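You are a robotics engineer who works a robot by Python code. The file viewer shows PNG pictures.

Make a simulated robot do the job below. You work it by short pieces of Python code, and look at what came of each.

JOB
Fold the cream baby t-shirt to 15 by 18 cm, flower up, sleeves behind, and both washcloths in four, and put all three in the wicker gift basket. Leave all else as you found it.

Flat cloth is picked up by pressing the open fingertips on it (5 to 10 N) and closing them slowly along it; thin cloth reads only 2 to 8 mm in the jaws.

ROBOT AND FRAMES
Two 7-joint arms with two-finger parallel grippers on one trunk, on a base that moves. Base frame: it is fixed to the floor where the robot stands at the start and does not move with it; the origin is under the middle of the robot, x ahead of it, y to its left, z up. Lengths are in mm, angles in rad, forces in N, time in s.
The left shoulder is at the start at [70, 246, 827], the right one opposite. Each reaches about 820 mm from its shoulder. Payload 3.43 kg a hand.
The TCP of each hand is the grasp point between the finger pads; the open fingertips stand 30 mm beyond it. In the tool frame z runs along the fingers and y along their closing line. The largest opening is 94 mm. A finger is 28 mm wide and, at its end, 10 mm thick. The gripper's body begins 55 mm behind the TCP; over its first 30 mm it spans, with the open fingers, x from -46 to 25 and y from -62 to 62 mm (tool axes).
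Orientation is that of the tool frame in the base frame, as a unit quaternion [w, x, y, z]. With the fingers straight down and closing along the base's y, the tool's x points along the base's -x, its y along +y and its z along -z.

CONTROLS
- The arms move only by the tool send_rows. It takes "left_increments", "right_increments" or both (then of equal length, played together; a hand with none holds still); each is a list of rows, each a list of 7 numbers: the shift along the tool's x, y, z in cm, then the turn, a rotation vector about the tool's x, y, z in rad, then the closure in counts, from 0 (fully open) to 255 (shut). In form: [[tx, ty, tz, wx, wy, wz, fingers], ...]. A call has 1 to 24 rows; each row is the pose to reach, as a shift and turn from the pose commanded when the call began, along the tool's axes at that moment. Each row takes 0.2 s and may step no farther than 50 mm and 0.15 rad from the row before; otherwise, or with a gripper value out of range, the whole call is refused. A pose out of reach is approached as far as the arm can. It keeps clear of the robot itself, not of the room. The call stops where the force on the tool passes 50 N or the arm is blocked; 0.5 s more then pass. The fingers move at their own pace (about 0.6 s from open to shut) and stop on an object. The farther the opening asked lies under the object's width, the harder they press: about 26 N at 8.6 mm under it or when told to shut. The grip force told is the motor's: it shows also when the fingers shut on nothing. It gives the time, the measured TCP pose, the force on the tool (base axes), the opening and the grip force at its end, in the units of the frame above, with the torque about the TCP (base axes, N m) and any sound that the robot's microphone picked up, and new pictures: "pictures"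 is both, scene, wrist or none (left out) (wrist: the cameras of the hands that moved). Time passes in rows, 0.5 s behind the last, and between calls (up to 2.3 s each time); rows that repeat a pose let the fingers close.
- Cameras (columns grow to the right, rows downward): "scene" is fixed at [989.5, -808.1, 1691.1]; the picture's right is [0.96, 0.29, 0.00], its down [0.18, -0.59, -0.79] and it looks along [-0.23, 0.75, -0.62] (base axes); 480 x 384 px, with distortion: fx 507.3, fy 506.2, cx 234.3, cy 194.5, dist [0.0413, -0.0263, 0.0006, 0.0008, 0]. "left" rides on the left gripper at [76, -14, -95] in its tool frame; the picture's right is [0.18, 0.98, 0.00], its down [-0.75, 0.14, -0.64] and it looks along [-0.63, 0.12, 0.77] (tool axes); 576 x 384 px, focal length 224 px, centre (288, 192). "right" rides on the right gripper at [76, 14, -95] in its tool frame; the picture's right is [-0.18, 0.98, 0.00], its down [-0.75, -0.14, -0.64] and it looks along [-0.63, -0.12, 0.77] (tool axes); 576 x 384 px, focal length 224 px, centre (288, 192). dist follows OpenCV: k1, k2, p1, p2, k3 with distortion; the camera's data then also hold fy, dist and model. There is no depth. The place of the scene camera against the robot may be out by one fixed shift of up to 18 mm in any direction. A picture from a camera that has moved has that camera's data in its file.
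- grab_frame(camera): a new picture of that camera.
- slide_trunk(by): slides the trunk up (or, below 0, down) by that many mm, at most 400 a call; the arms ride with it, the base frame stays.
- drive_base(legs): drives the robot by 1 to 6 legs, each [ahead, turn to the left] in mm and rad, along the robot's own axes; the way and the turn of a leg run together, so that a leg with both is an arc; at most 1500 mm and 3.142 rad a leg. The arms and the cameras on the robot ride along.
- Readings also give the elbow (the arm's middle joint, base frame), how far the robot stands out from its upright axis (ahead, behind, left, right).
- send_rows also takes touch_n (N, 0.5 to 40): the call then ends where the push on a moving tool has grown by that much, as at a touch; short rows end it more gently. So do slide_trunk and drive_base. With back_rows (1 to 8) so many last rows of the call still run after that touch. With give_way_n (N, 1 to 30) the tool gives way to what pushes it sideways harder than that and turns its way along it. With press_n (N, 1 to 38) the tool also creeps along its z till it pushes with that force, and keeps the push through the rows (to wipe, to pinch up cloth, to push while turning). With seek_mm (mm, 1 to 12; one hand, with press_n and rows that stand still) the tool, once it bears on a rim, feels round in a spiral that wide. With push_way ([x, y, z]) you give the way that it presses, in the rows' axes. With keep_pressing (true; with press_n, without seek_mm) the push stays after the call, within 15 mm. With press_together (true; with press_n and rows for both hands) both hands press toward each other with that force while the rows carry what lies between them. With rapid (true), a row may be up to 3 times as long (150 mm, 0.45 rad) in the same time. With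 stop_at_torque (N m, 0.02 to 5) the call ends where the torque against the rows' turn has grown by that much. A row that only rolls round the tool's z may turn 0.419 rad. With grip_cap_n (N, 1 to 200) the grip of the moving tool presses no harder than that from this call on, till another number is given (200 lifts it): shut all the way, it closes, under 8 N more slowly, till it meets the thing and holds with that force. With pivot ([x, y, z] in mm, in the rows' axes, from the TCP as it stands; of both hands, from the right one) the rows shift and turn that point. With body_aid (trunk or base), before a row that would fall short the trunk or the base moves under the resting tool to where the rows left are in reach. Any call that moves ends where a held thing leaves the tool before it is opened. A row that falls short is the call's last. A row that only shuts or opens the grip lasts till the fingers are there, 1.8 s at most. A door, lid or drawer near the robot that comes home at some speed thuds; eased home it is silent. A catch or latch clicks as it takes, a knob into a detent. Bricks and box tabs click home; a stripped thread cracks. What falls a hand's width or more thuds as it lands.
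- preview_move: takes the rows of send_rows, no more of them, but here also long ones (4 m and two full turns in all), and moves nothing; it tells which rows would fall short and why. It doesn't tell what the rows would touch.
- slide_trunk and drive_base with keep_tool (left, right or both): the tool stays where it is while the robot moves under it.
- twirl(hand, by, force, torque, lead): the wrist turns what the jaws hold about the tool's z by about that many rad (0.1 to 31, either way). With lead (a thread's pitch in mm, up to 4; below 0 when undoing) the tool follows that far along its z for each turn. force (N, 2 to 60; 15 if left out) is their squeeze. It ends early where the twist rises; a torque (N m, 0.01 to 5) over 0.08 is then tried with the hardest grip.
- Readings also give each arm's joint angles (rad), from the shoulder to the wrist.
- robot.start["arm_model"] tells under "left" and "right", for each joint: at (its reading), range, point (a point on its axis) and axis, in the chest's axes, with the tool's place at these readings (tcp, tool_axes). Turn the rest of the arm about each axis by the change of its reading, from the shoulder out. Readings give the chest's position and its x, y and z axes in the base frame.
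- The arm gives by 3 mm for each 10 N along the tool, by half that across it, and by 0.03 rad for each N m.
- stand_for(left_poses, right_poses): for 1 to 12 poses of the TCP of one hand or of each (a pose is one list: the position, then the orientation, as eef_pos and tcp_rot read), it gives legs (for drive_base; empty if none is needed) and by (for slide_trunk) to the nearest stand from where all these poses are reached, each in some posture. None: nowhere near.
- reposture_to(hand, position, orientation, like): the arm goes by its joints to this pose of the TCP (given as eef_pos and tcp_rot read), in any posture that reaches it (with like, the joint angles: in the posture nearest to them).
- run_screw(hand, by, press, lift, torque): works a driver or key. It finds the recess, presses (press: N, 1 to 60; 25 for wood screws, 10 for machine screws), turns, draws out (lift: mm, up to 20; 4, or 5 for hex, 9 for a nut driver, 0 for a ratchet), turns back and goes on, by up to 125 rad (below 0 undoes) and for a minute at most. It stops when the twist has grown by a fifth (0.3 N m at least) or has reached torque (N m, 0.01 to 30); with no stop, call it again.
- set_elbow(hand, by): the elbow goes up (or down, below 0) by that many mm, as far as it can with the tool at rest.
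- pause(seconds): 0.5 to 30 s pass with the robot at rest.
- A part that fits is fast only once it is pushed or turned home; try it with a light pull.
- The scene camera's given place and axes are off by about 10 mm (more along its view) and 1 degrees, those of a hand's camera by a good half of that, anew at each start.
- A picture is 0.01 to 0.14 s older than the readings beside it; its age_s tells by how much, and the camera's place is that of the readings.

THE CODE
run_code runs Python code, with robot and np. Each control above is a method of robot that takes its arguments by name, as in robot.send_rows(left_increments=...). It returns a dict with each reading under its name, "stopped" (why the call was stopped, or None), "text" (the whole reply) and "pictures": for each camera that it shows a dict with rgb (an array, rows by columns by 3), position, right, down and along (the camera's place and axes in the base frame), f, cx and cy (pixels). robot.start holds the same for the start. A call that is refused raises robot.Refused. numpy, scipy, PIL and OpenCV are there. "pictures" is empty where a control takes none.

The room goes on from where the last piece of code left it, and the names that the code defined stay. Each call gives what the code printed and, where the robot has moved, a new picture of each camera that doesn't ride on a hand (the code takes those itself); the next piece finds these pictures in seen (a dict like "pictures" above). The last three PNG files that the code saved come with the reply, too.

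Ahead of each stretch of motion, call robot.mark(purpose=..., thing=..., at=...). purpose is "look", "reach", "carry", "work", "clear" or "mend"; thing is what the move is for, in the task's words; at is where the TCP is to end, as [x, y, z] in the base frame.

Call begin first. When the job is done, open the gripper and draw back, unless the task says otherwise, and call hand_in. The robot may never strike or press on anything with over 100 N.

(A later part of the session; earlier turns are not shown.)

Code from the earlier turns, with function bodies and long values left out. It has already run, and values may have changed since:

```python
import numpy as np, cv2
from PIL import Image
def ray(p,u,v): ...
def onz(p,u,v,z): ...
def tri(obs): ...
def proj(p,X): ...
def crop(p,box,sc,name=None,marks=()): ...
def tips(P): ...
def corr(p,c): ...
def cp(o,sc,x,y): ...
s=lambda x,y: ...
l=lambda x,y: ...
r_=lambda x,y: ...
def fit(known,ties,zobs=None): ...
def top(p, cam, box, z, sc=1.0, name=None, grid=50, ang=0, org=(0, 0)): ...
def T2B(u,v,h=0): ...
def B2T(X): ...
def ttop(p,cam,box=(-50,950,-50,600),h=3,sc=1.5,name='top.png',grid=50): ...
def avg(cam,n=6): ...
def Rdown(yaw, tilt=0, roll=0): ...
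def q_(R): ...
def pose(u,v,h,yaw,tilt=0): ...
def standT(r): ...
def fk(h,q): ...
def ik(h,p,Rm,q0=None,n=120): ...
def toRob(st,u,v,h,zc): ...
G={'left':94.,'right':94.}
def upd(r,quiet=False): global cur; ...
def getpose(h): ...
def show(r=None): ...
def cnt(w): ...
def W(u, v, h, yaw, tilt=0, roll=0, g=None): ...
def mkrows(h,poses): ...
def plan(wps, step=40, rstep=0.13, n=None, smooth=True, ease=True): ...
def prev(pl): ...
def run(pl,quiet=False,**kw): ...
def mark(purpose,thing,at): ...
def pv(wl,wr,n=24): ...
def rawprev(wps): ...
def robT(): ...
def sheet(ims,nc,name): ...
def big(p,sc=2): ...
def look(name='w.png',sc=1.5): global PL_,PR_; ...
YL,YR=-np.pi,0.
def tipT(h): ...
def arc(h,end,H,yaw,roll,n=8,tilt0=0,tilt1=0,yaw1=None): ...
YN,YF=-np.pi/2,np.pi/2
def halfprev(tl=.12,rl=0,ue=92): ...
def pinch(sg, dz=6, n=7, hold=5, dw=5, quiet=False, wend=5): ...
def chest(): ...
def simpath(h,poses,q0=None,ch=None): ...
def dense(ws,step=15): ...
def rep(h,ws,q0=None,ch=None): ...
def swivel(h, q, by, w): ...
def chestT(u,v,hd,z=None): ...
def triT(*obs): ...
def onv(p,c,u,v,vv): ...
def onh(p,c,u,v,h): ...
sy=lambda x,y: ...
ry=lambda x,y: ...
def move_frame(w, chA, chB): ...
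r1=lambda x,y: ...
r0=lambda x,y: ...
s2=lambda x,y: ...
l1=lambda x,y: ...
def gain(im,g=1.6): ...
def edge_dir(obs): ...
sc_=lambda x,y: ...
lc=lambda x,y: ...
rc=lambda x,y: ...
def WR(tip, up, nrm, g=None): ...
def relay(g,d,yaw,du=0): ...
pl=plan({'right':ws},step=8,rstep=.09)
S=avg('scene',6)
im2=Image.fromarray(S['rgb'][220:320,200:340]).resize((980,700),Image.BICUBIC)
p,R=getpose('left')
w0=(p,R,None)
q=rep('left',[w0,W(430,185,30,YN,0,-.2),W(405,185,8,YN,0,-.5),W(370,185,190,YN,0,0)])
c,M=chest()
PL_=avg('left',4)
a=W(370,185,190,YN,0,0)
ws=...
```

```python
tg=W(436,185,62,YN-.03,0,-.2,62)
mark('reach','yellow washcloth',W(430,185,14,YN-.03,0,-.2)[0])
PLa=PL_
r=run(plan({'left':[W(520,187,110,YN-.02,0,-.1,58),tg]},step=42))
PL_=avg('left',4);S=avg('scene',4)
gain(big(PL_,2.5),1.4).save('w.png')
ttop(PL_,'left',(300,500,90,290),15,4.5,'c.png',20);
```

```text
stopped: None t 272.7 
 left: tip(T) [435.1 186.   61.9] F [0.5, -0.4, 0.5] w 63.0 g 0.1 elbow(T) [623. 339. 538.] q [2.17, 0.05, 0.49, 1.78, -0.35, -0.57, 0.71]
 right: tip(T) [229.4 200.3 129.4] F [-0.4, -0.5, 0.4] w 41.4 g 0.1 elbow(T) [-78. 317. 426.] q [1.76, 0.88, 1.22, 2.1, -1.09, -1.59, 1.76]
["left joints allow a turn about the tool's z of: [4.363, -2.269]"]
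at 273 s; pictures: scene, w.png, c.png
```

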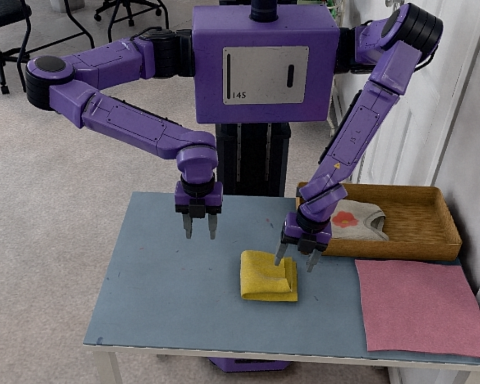

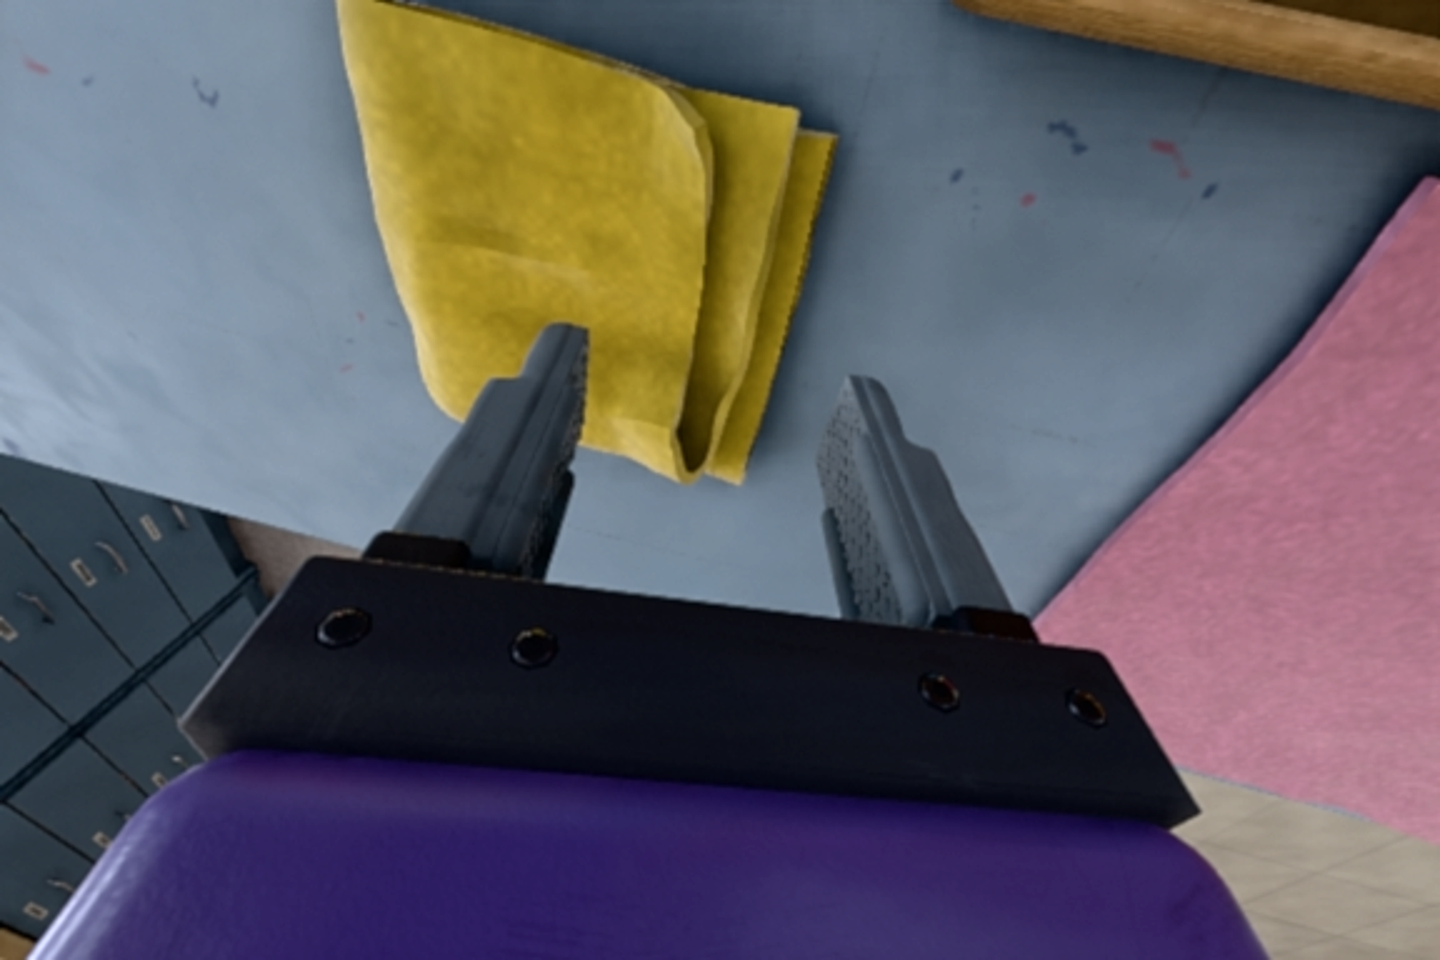

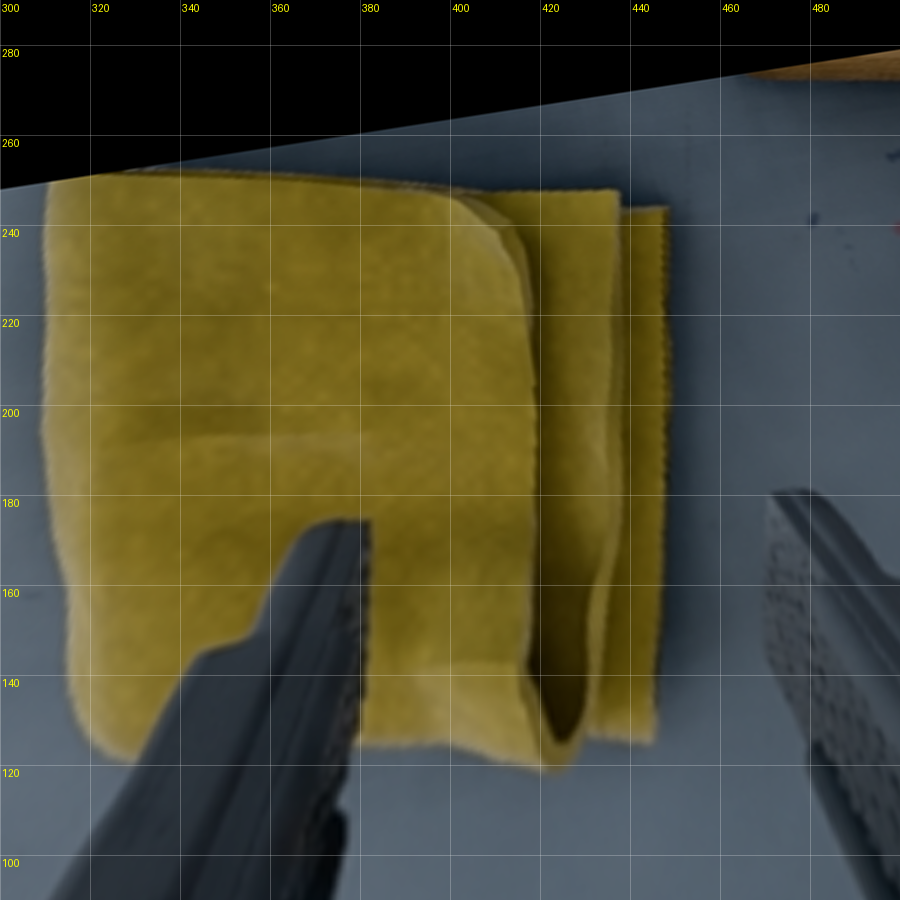

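```python
def pinch4(h,sg,yaw,r0,hi=13,dz=6,n=7,hold=5,dw=5,wmin=19,rmax=.45):
    # the inner finger stays on the stack; the hand rolls as it closes so that the outer finger stays on the table
    w0=G[h];N=int(np.ceil((w0-wmin)/dw));R0=Rdown(yaw,0,r0)
    ws=[w0]*(hold+1)+list(np.linspace(w0,wmin,N+1)[1:])+[wmin-5,5,5];rows=[]
    cn=np.array([0,sg*w0/2,30.])
    for i,w in enumerate(ws):
        wl=max(ws[min(i+1,len(ws)-1)],wmin-5)
        th=sg*min(rmax,max(abs(r0),np.arcsin(min(1,hi/(wl+10)))))
        dR=R0.inv()*Rdown(yaw,0,th)
        p=cn-dR.apply([0,sg*wl/2,30])+[0,0,dz*(.7 if i==0 else 1)]
        rows.append([float(x) for x in list(p/10)+list(dR.as_rotvec())+[cnt(w) if w>12 else 255.]])
    r=upd(robot.send_rows(**{h+'_increments':rows},press_n=n));G[h]=0.
    return r
tg=W(430,185,17,YN-.02,0,-.2,54)
r=run(plan({'left':[tg]},step=25))
r=pinch4('left',-1,YN-.02,-.2)
PL_=avg('left',4);S=avg('scene',4)
im1=gain(Image.fromarray(PL_['rgb'][0:240,150:390]).resize((900,900),Image.BICUBIC),1.4)
im2=Image.fromarray(S['rgb'][220:320,200:340]).resize((980,700),Image.BICUBIC);sheet([im1,im2],2,'c.png')
```

```text
stopped: None t 273.9 
 left: tip(T) [430.  184.2  17.1] F [0.6, 0.4, 1.1] w 54.0 g 0.1 elbow(T) [606. 323. 508.] q [2.06, -0.01, 0.46, 1.71, -0.38, -0.48, 0.69]
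 right: tip(T) [229.2 200.2 129.4] F [-0.5, -0.9, 0.5] w 41.4 g 0.1 elbow(T) [-78. 317. 426.] q [1.76, 0.88, 1.22, 2.1, -1.09, -1.59, 1.76]
["left joints allow a turn about the tool's z of: [4.363, -2.443]"]
stopped: None t 278.1 
 left: tip(T) [407.6 184.8  12.8] F [1.7, 0.8, 7.2] w 10.1 g 24.8 elbow(T) [676. 321. 464.] q [1.89, 0.23, 0.59, 1.69, -0.4, -0.43, 0.48]
 right: tip(T) [229.4 200.9 129.8] F [-0.3, -0.8, 0.4] w 41.4 g 0.0 elbow(T) [-78. 317. 426.] q [1.76, 0.88, 1.22, 2.1, -1.09, -1.59, 1.76]
at 278 s; pictures: scene, c.png
```

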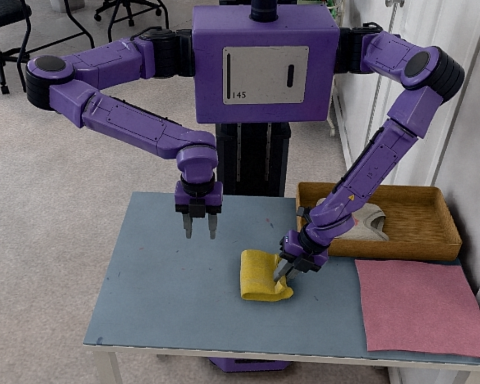

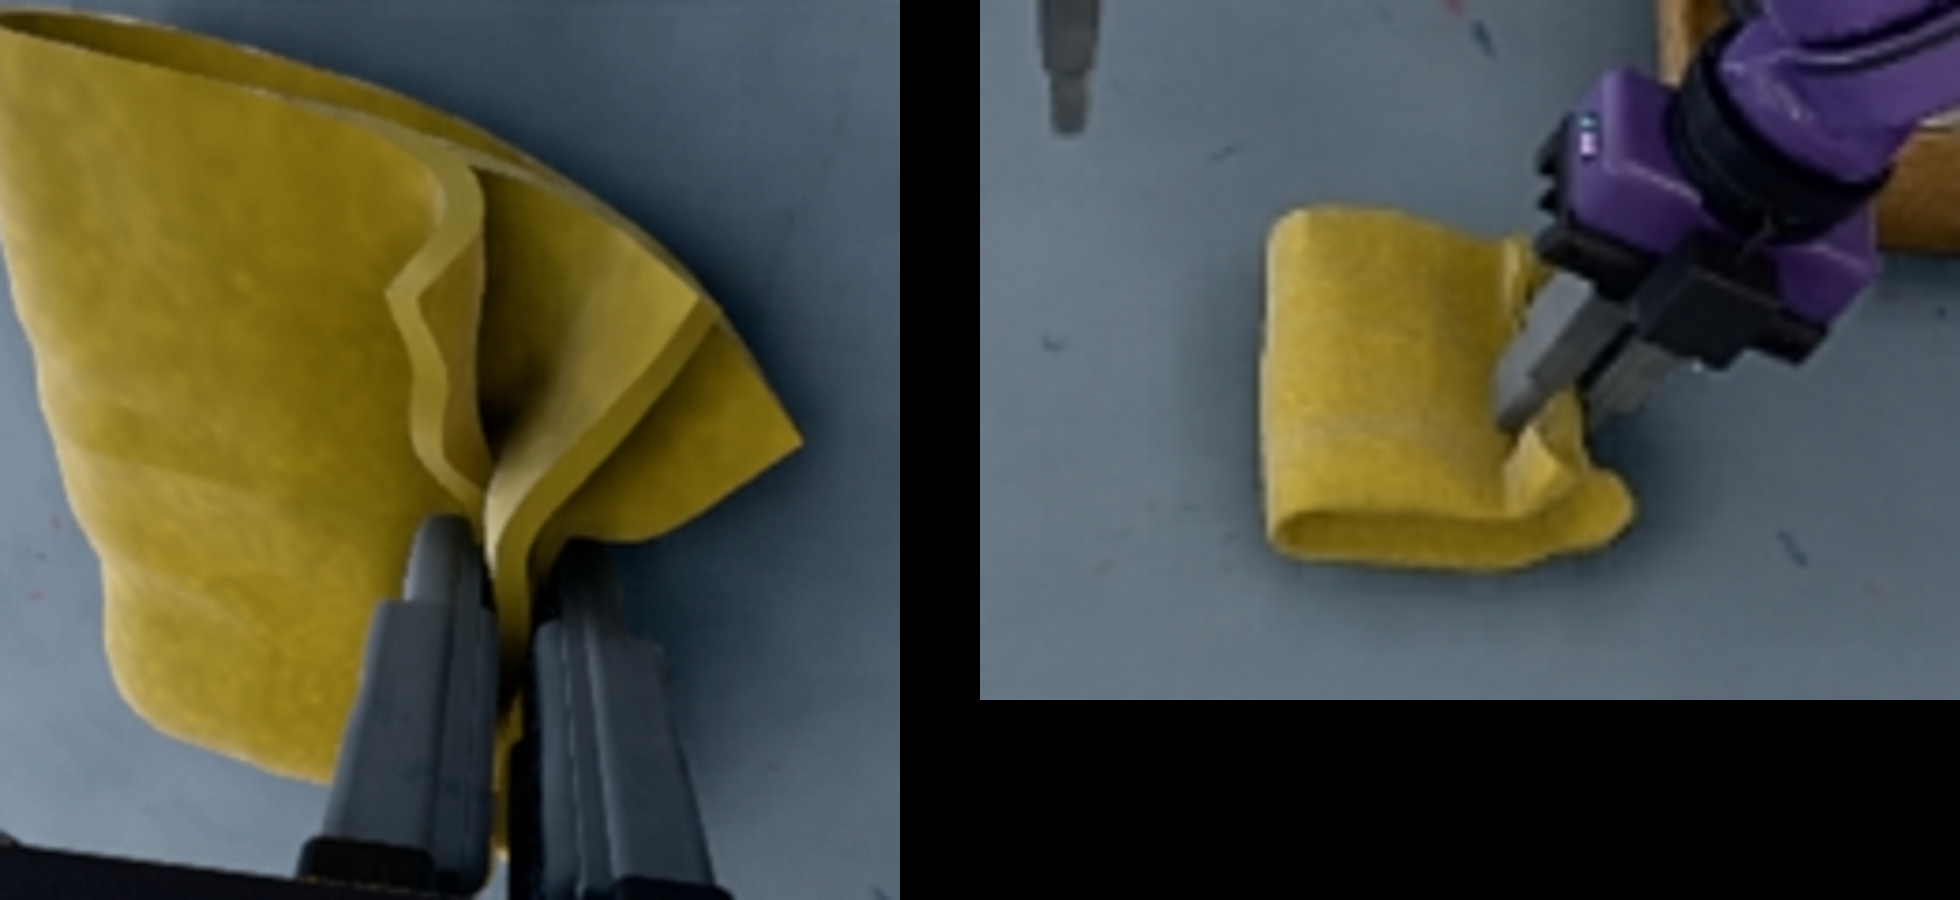

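```python
mark('carry','yellow washcloth',W(757,345,25,YR,0,.5)[0])
r=run(plan({'left':[W(403,185,48,YN-.02,0,-.4)]},step=16))
PL_=avg('left',4);S=avg('scene',4)
im1=gain(Image.fromarray(PL_['rgb'][0:240,150:390]).resize((900,900),Image.BICUBIC),1.4)
im2=Image.fromarray(S['rgb'][220:320,200:340]).resize((980,700),Image.BICUBIC);sheet([im1,im2],2,'c.png')
PR_=avg('right',2);big(PR_,2).save('w.png')
```

```text
stopped: None t 279.6 
 left: tip(T) [403.4 185.2  45.4] F [1.2, -0.5, 0.5] w 9.4 g 23.1 elbow(T) [657. 327. 500.] q [2.03, 0.17, 0.57, 1.74, -0.35, -0.48, 0.57]
 right: tip(T) [229.4 200.3 129.2] F [-0.4, -0.8, 0.5] w 41.4 g 0.0 elbow(T) [-78. 317. 426.] q [1.76, 0.88, 1.22, 2.1, -1.09, -1.59, 1.76]
["left joints allow a turn about the tool's z of: [4.189, -3.316]"]
at 280 s; pictures: scene, c.png, w.png
```

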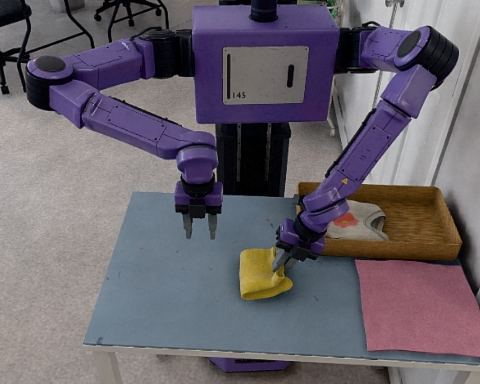

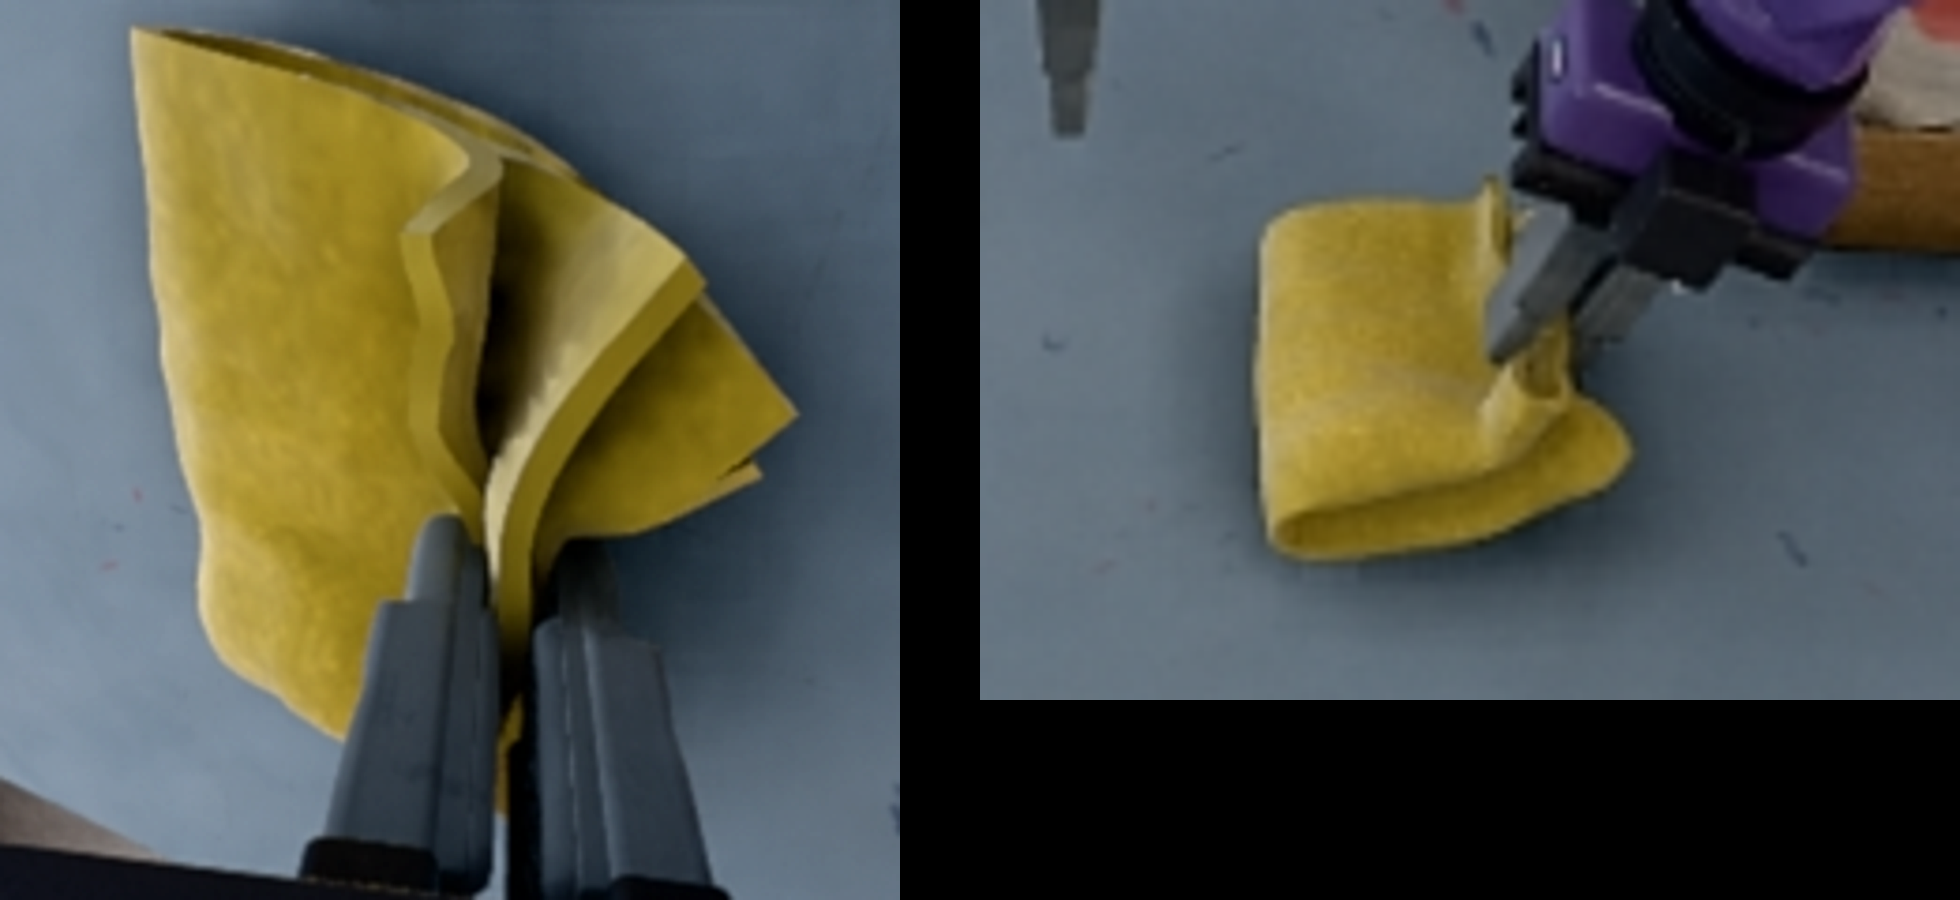

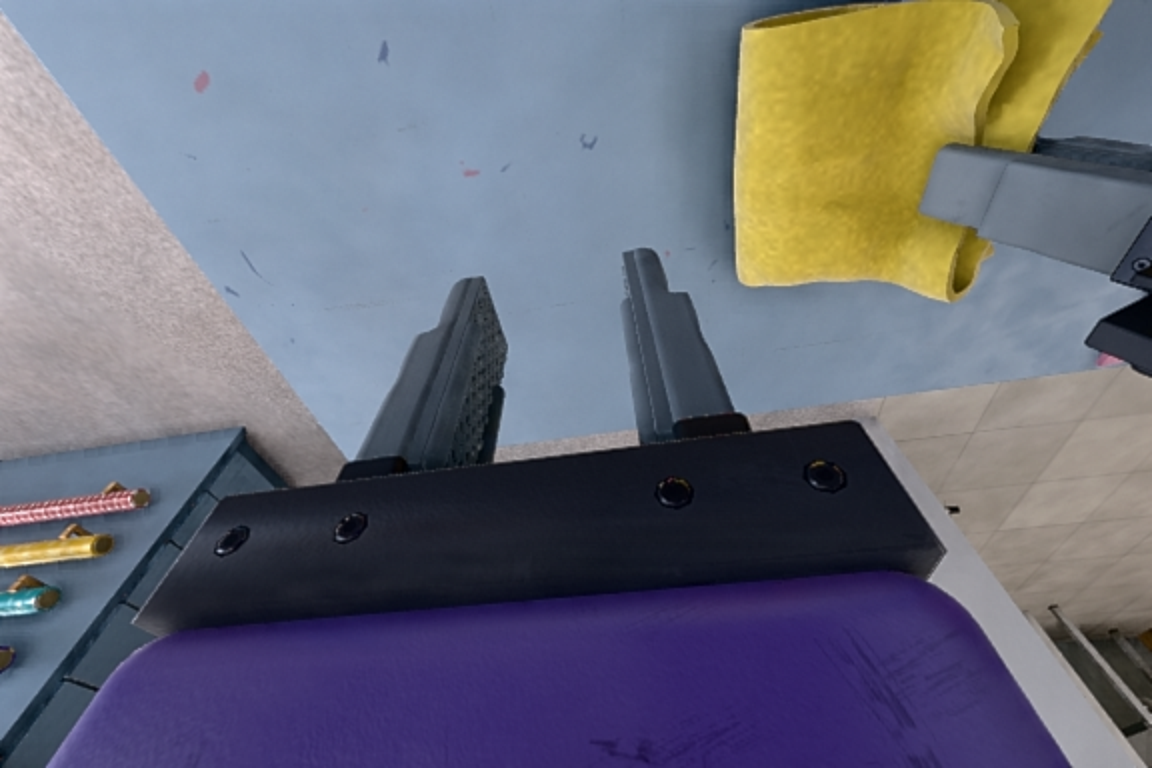

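```python
r=run(plan({'left':[W(395,185,100,YN-.02,0,-.2),W(410,192,175,YN+.1,0,0)]},step=24))
PL_=avg('left',4);S=avg('scene',4)
im1=gain(Image.fromarray(PL_['rgb'][0:240,150:390]).resize((900,900),Image.BICUBIC),1.4)
im2=Image.fromarray(S['rgb'][190:310,200:340]).resize((980,840),Image.BICUBIC);sheet([im1,im2],2,'c.png')
PR_=avg('right',2);big(PR_,2).save('w.png')
```

```text
stopped: None t 281.5 
 left: tip(T) [409.5 192.6 174.8] F [-0.4, -0.6, -1.0] w 9.0 g 22.4 elbow(T) [566. 397. 611.] q [2.5, -0.11, 0.58, 1.78, -0.12, -0.91, 1.04]
 right: tip(T) [229.3 200.3 129.2] F [-0.3, -0.5, 0.7] w 41.4 g 0.0 elbow(T) [-78. 317. 426.] q [1.76, 0.88, 1.22, 2.1, -1.09, -1.59, 1.76]
["left joints allow a turn about the tool's z of: [5.411, -0.698]"]
at 283 s; pictures: scene, c.png, w.png
```

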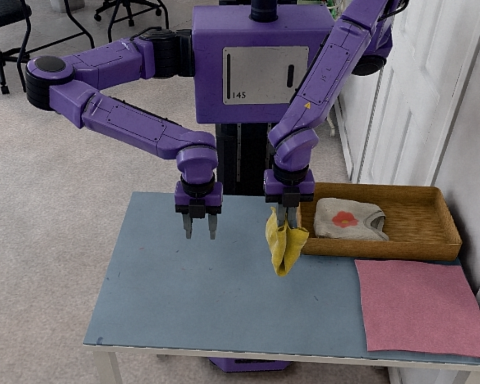

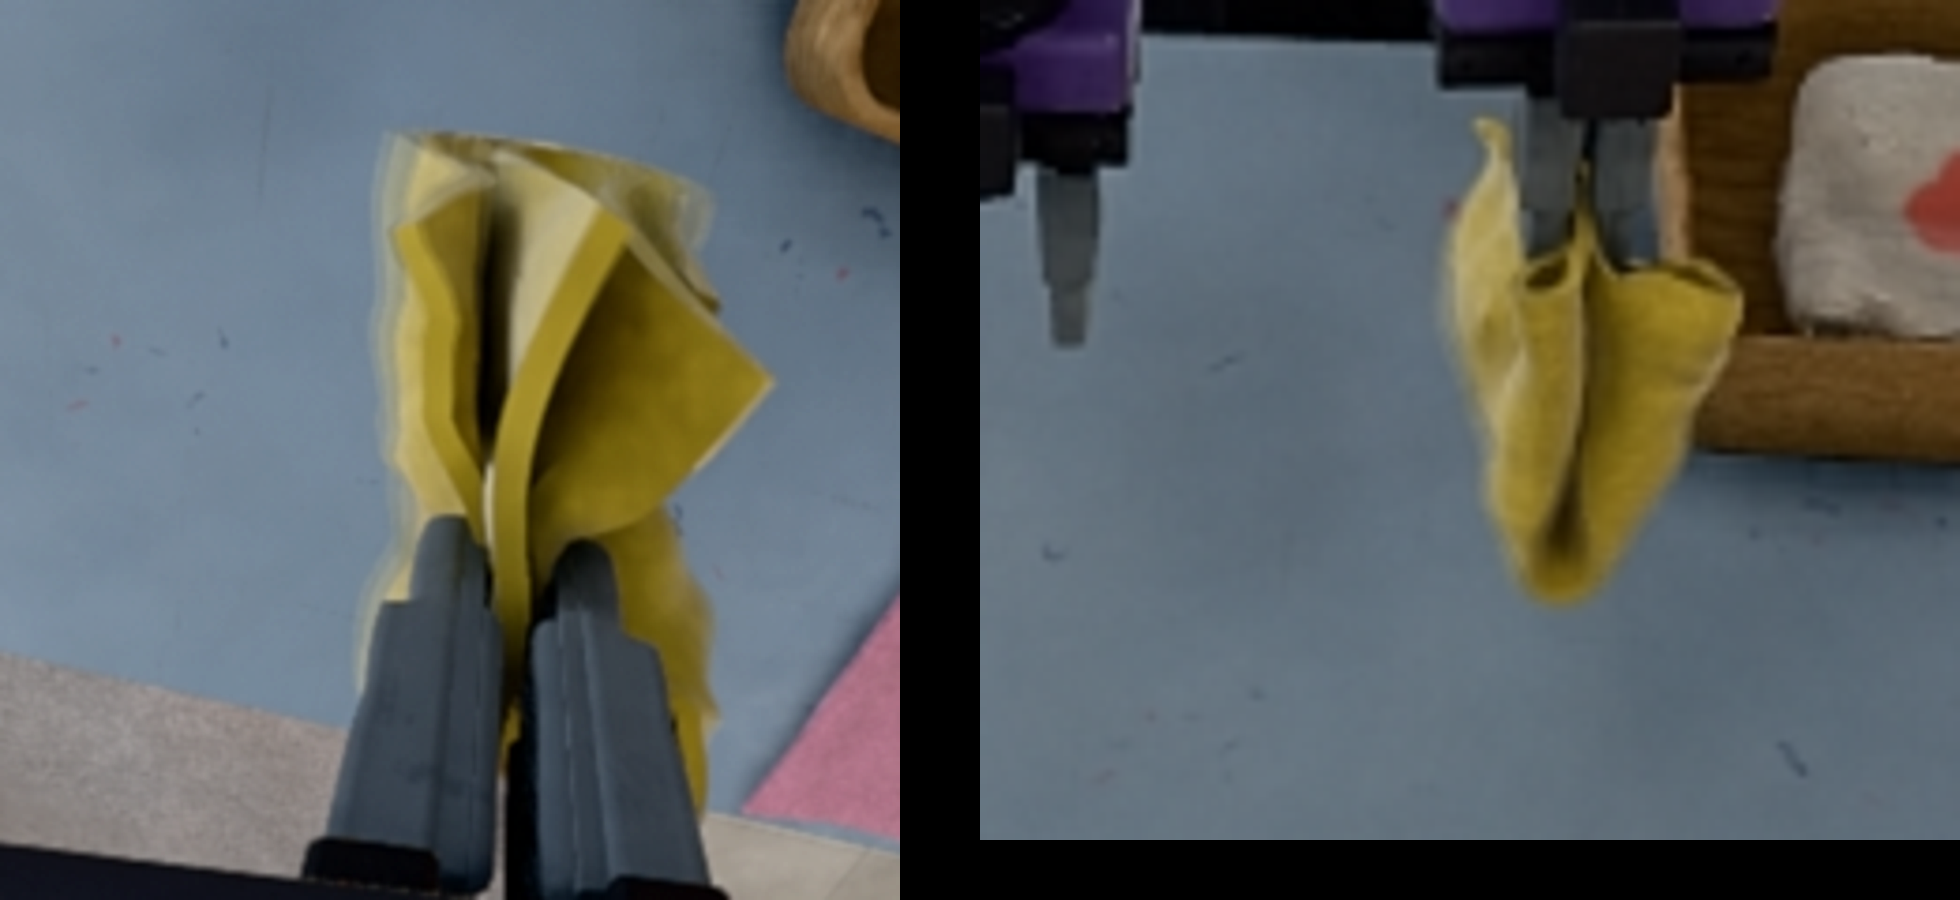

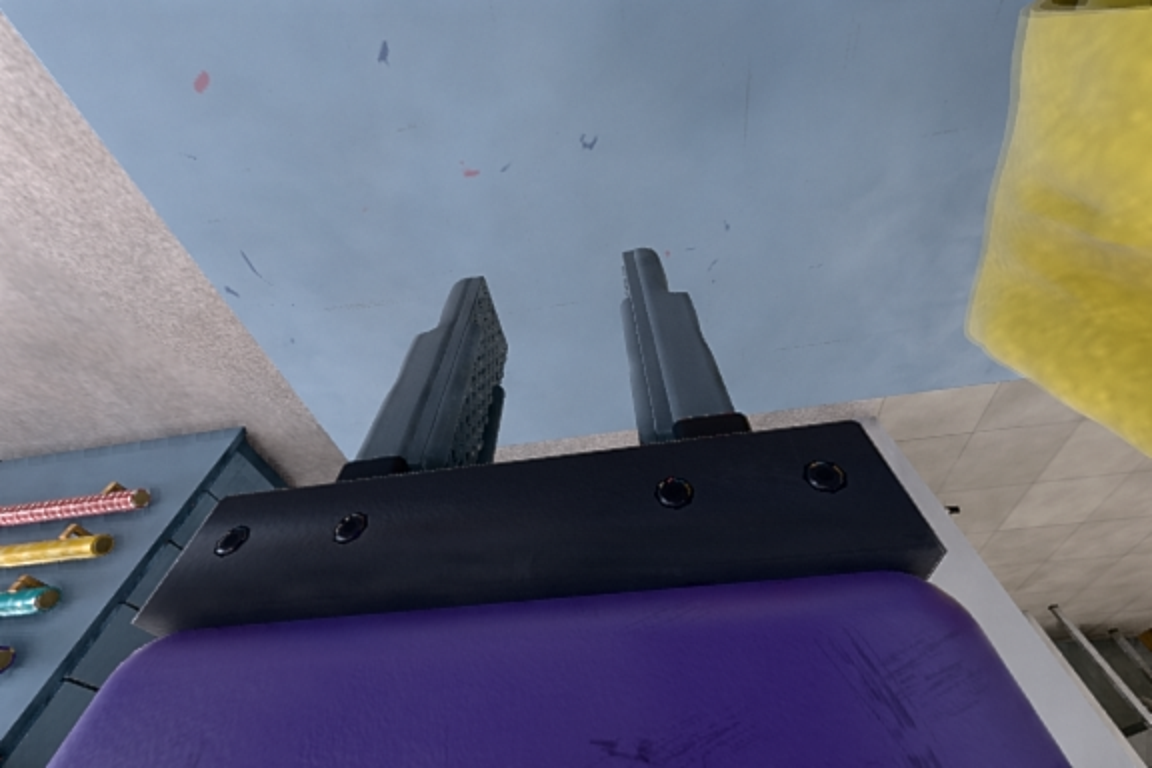

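```python
ws=[W(590,255,190,YN/2,0,.22),W(742,385,180,YR-.05,0,.45),W(757,425,128,YR,0,.45)]
pl=plan({'left':ws},step=30,rstep=.11)
o=simpath('left',pl['left']);print(len(o),'max elbow u',max(x[2][0] for x in o),'err',max(x[1] for x in o),o[-1][0])
rep('left',[ws[-1],W(757,433,100,YR,0,.45),W(757,410,82,YR,0,.42),W(757,370,25,YR,0,.36),W(757,350,22,YR,0,.1),W(750,350,120,YR,0,.2)],o[-1][0])
x=prev(pl)
```

```text
18 max elbow u 668.1804139536413 err 0.0015191662008068984 [ 2.63  0.15 -0.41  2.29 -0.01 -0.86  1.45]
[757. 433. 100.] q [ 2.54  0.18 -0.4   2.28 -0.05 -0.75  1.44] err 0.001 elbow [678. 418. 615.] max u 678
[757. 410.  82.] q [ 2.47  0.2  -0.36  2.21 -0.04 -0.72  1.45] err 0.001 elbow [685. 403. 600.] max u 685
[757. 370.  25.] q [ 2.26  0.25 -0.27  2.04 -0.05 -0.61  1.45] err 0.001 elbow [698. 369. 553.] max u 698
[757. 350.  22.] q [ 2.36  0.32 -0.31  2.17 -0.17 -0.26  1.32] err 0.001 elbow [718. 391. 569.] max u 718
[750. 350. 120.] q [ 2.66  0.21 -0.34  2.23 -0.04 -0.67  1.43] err 0.001 elbow [681. 445. 633.] max u 713
18 rows; every row is in reach
at 283 s; pictures: scene
```

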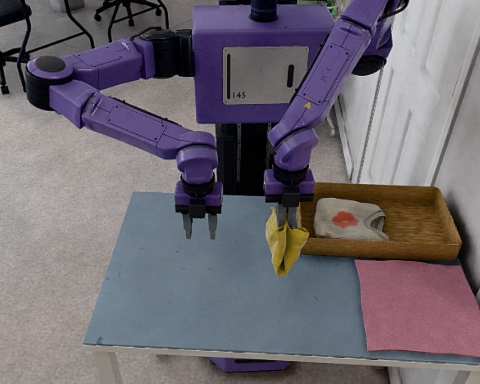

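```python
r=run(pl)
PL_=avg('left',2);S=avg('scene',2)
gain(big(PL_,2),1.4).save('w.png')
Image.fromarray(S['rgb'][130:280,330:480]).resize((900,900),Image.BICUBIC).save('c.png')
```

```text
stopped: None t 287.2 
 left: tip(T) [757.6 424.7 129.4] F [1.8, 0.0, -0.7] w 8.6 g 21.2 elbow(T) [668. 437. 632.] q [2.64, 0.15, -0.4, 2.28, -0.02, -0.86, 1.47]
 right: tip(T) [229.4 200.3 129.3] F [0.1, -0.7, 0.6] w 41.4 g 0.2 elbow(T) [-78. 317. 426.] q [1.76, 0.88, 1.22, 2.1, -1.09, -1.59, 1.76]
["left joints allow a turn about the tool's z of: [5.236, -2.094]"]
at 287 s; pictures: scene, w.png, c.png
```

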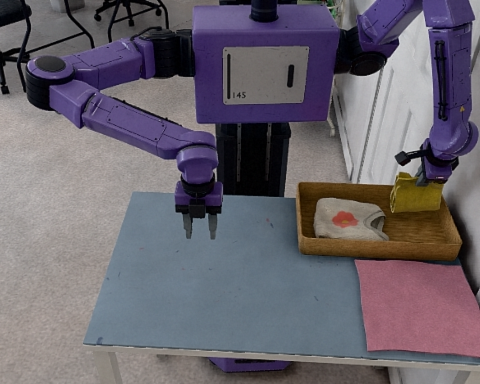

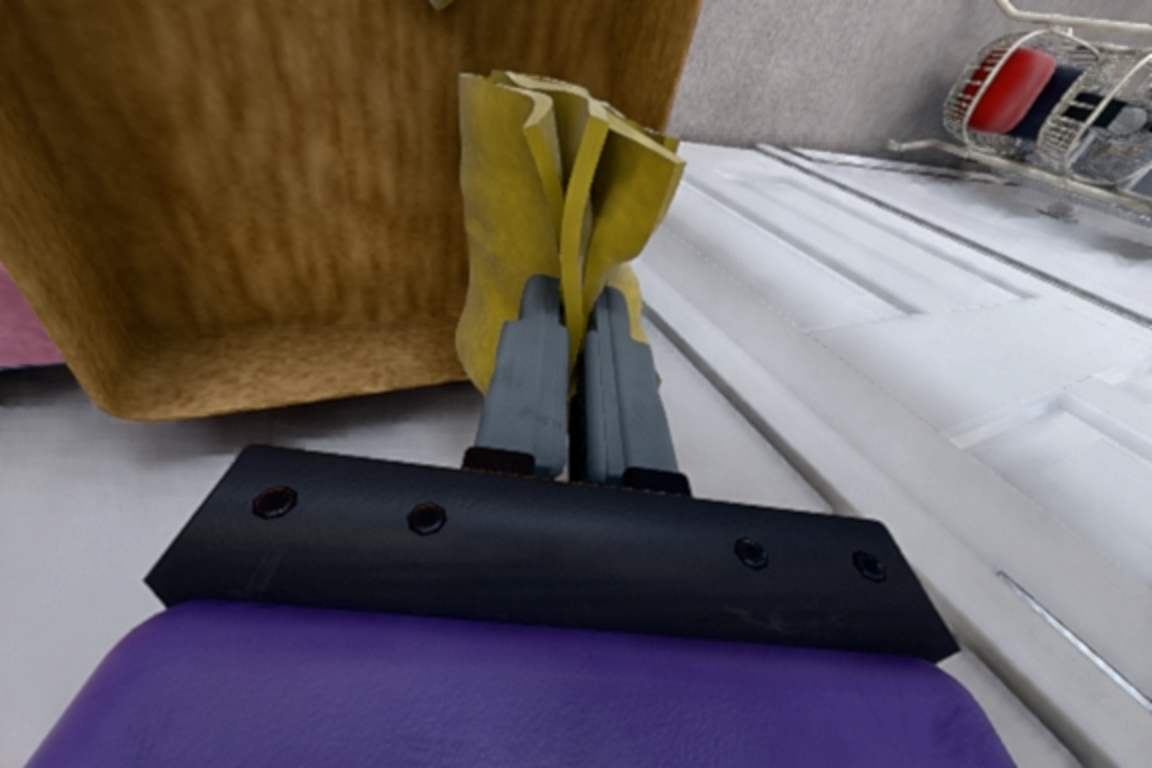

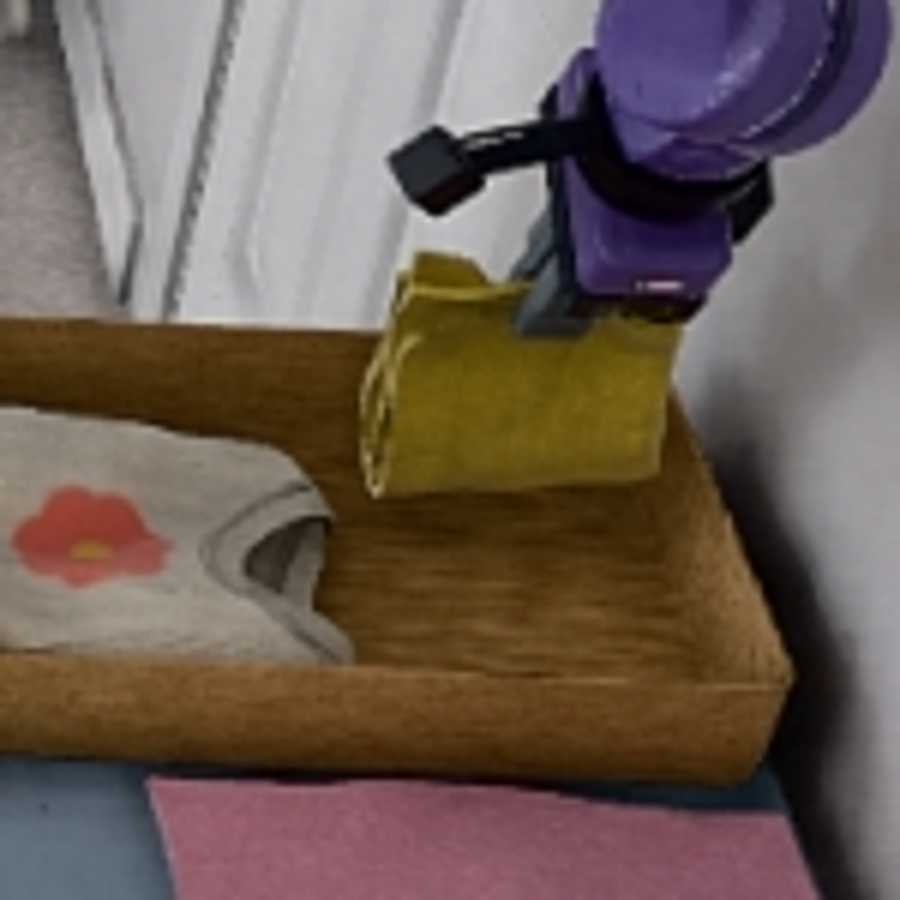

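```python
print(tipT('left'),tipT('right'),G)
PL_=avg('left',3);S=avg('scene',4)
print('floor far edge (left cam)',onh(PL_,'left',130/2,340/2,5),onh(PL_,'left',400/2,318/2,5))
print('floor far edge (scene)',onh(S,'scene',330+655/6,130+500/6,5),onh(S,'scene',330+700/6,130+660/6,5))
print('spine -u end',triT((PL_,'left',463/2,76/2),(S,'scene',330+390/6,130+490/6)))
print('spine +u end',triT((PL_,'left',460/2,355/2),(S,'scene',330+660/6,130+470/6)))
print('shirt corner',onh(PL_,'left',440/2,8/2,20))
gain(big(PL_,2),1.4).save('w.png')
```

```text
[757.59 424.72 129.44] [229.36 200.34 129.32] {'left': np.float64(0.0), 'right': np.float64(40.0)}
floor far edge (left cam) [836. 274.   5.] [835. 390.   5.]
floor far edge (scene) [842. 446.   5.] [834. 344.   5.]
spine -u end (array([712., 414.,  33.]), [1.8, 1.8])
spine +u end (array([824., 411.,  55.]), [2.3, 2.3])
shirt corner [692. 409.  20.]
at 287 s; pictures: w.png
```

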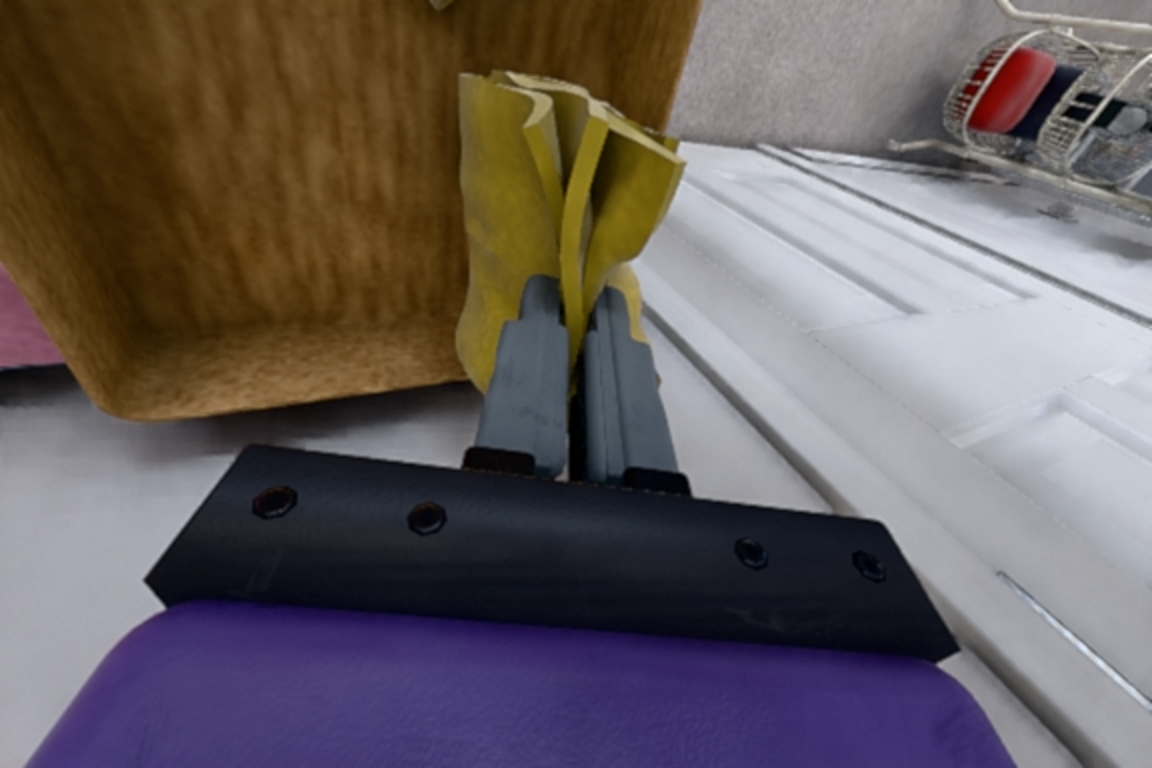

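```python
ws=[W(755,440,108,YR,0,.45),W(755,434,88,YR,0,.45),W(755,408,70,YR,0,.42),W(755,383,45,YR,0,.39),W(755,368,26,YR,0,.36)]
pl=plan({'left':ws},step=17)
o=simpath('left',pl['left']);print(len(o),'max elbow u',max(x[2][0] for x in o),'err',max(x[1] for x in o))
mark('carry','yellow washcloth',ws[-1][0])
r=run(pl)
PL_=avg('left',2);S=avg('scene',3)
gain(big(PL_,2),1.4).save('w.png')
Image.fromarray(S['rgb'][130:280,330:480]).resize((900,900),Image.BICUBIC).save('c.png')
```

```text
10 max elbow u 698.4614242585521 err 0.0017350884603930634
stopped: None t 289.6 
 left: tip(T) [754.8 368.2  26.5] F [1.1, 0.1, -0.1] w 8.6 g 22.1 elbow(T) [696. 368. 553.] q [2.26, 0.24, -0.27, 2.04, -0.03, -0.62, 1.44]
 right: tip(T) [229.4 200.2 129.2] F [-0.4, -0.6, 0.6] w 41.4 g 0.1 elbow(T) [-78. 317. 426.] q [1.76, 0.88, 1.22, 2.1, -1.09, -1.59, 1.76]
["left joints allow a turn about the tool's z of: [5.411, -2.269]"]
at 290 s; pictures: scene, w.png, c.png
```

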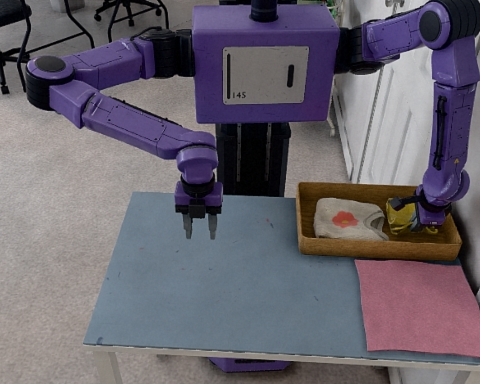

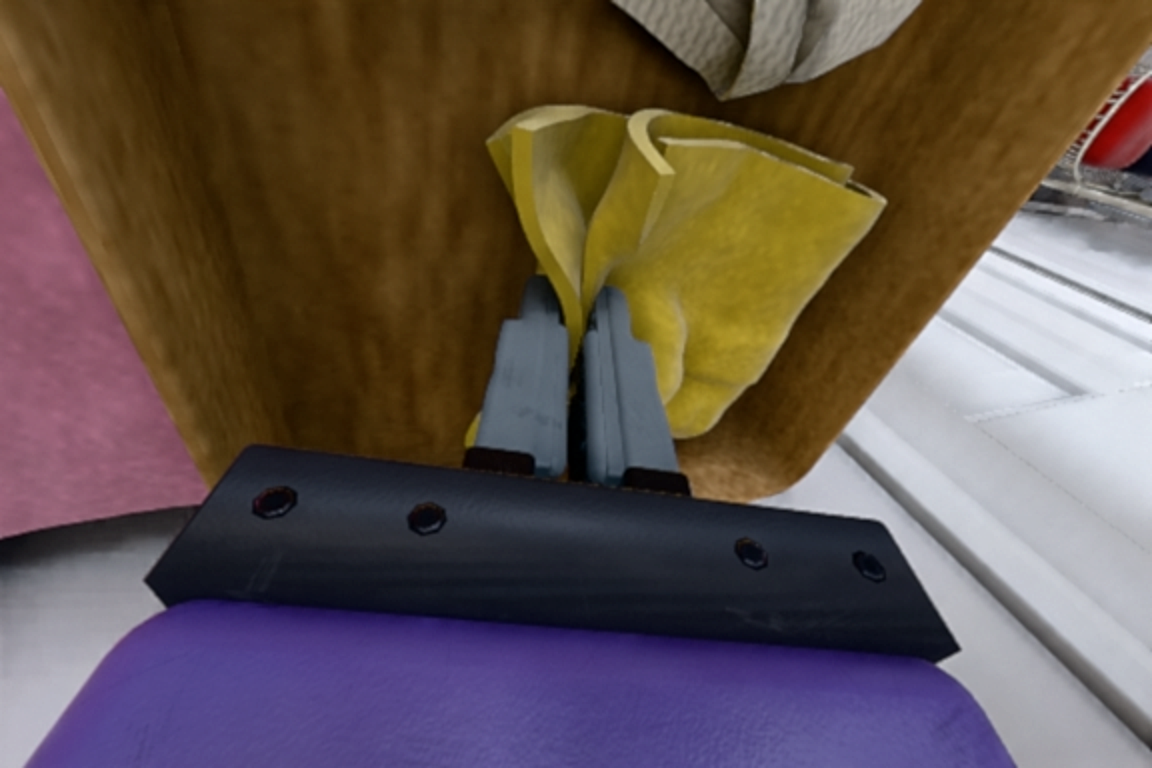

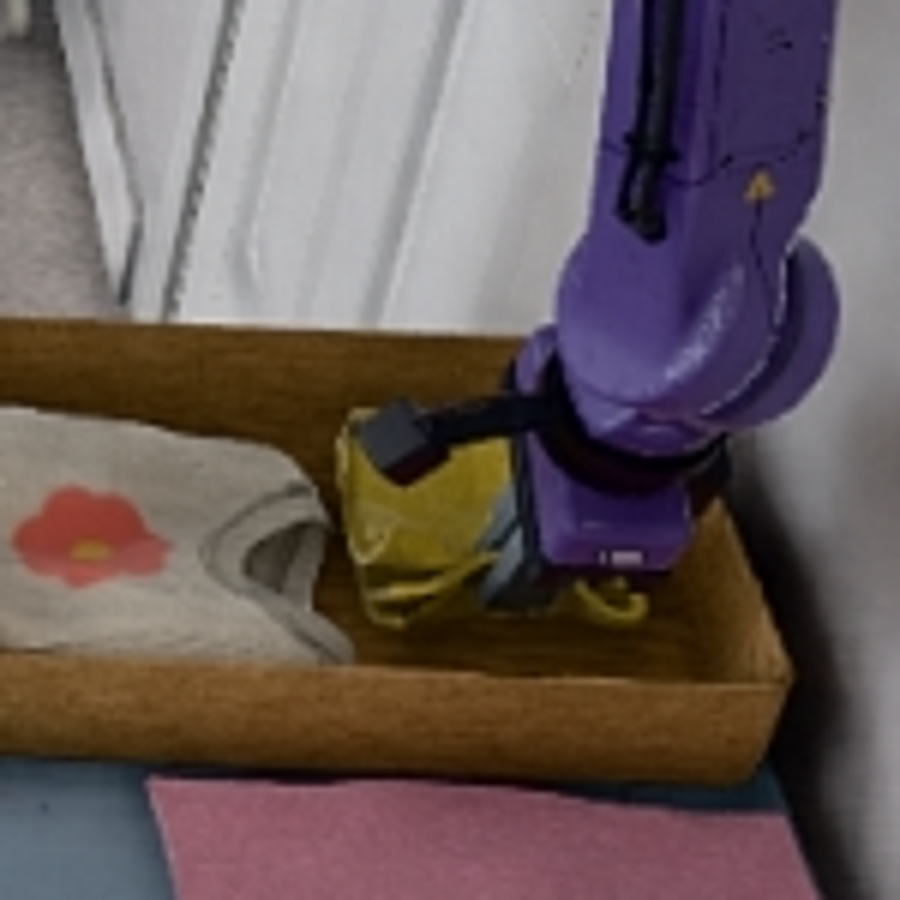

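```python
ws=[W(755,362,25,YR,0,.3,16),W(755,347,24,YR,0,.12,44),W(755,330,24,YR,0,.04,44),W(755,325,45,YR,0,.04,44),W(745,335,115,YR,0,.15,44)]
pl=plan({'left':ws},step=13,rstep=.08)
o=simpath('left',pl['left']);print(len(o),'max elbow u',max(x[2][0] for x in o),'err',max(x[1] for x in o))
mark('clear','yellow washcloth',ws[-1][0])
r=run(pl)
PL_=avg('left',3);S=avg('scene',4)
gain(big(PL_,2),1.4).save('w.png')
Image.fromarray(S['rgb'][130:280,330:480]).resize((900,900),Image.BICUBIC).save('c.png')
```

```text
13 max elbow u 718.7513777956199 err 0.0018468950112934342
stopped: None t 292.9 
 left: tip(T) [744.5 334.7 114.6] F [-0.2, -0.1, -0.4] w 43.6 g 0.1 elbow(T) [681. 442. 631.] q [2.65, 0.21, -0.31, 2.23, -0.04, -0.61, 1.44]
 right: tip(T) [229.4 200.3 129.2] F [-0.5, -1.0, 0.7] w 41.4 g 0.0 elbow(T) [-78. 317. 426.] q [1.77, 0.88, 1.22, 2.1, -1.09, -1.59, 1.76]
["left joints allow a turn about the tool's z of: [5.411, -2.269]"]
at 293 s; pictures: scene, w.png, c.png
```

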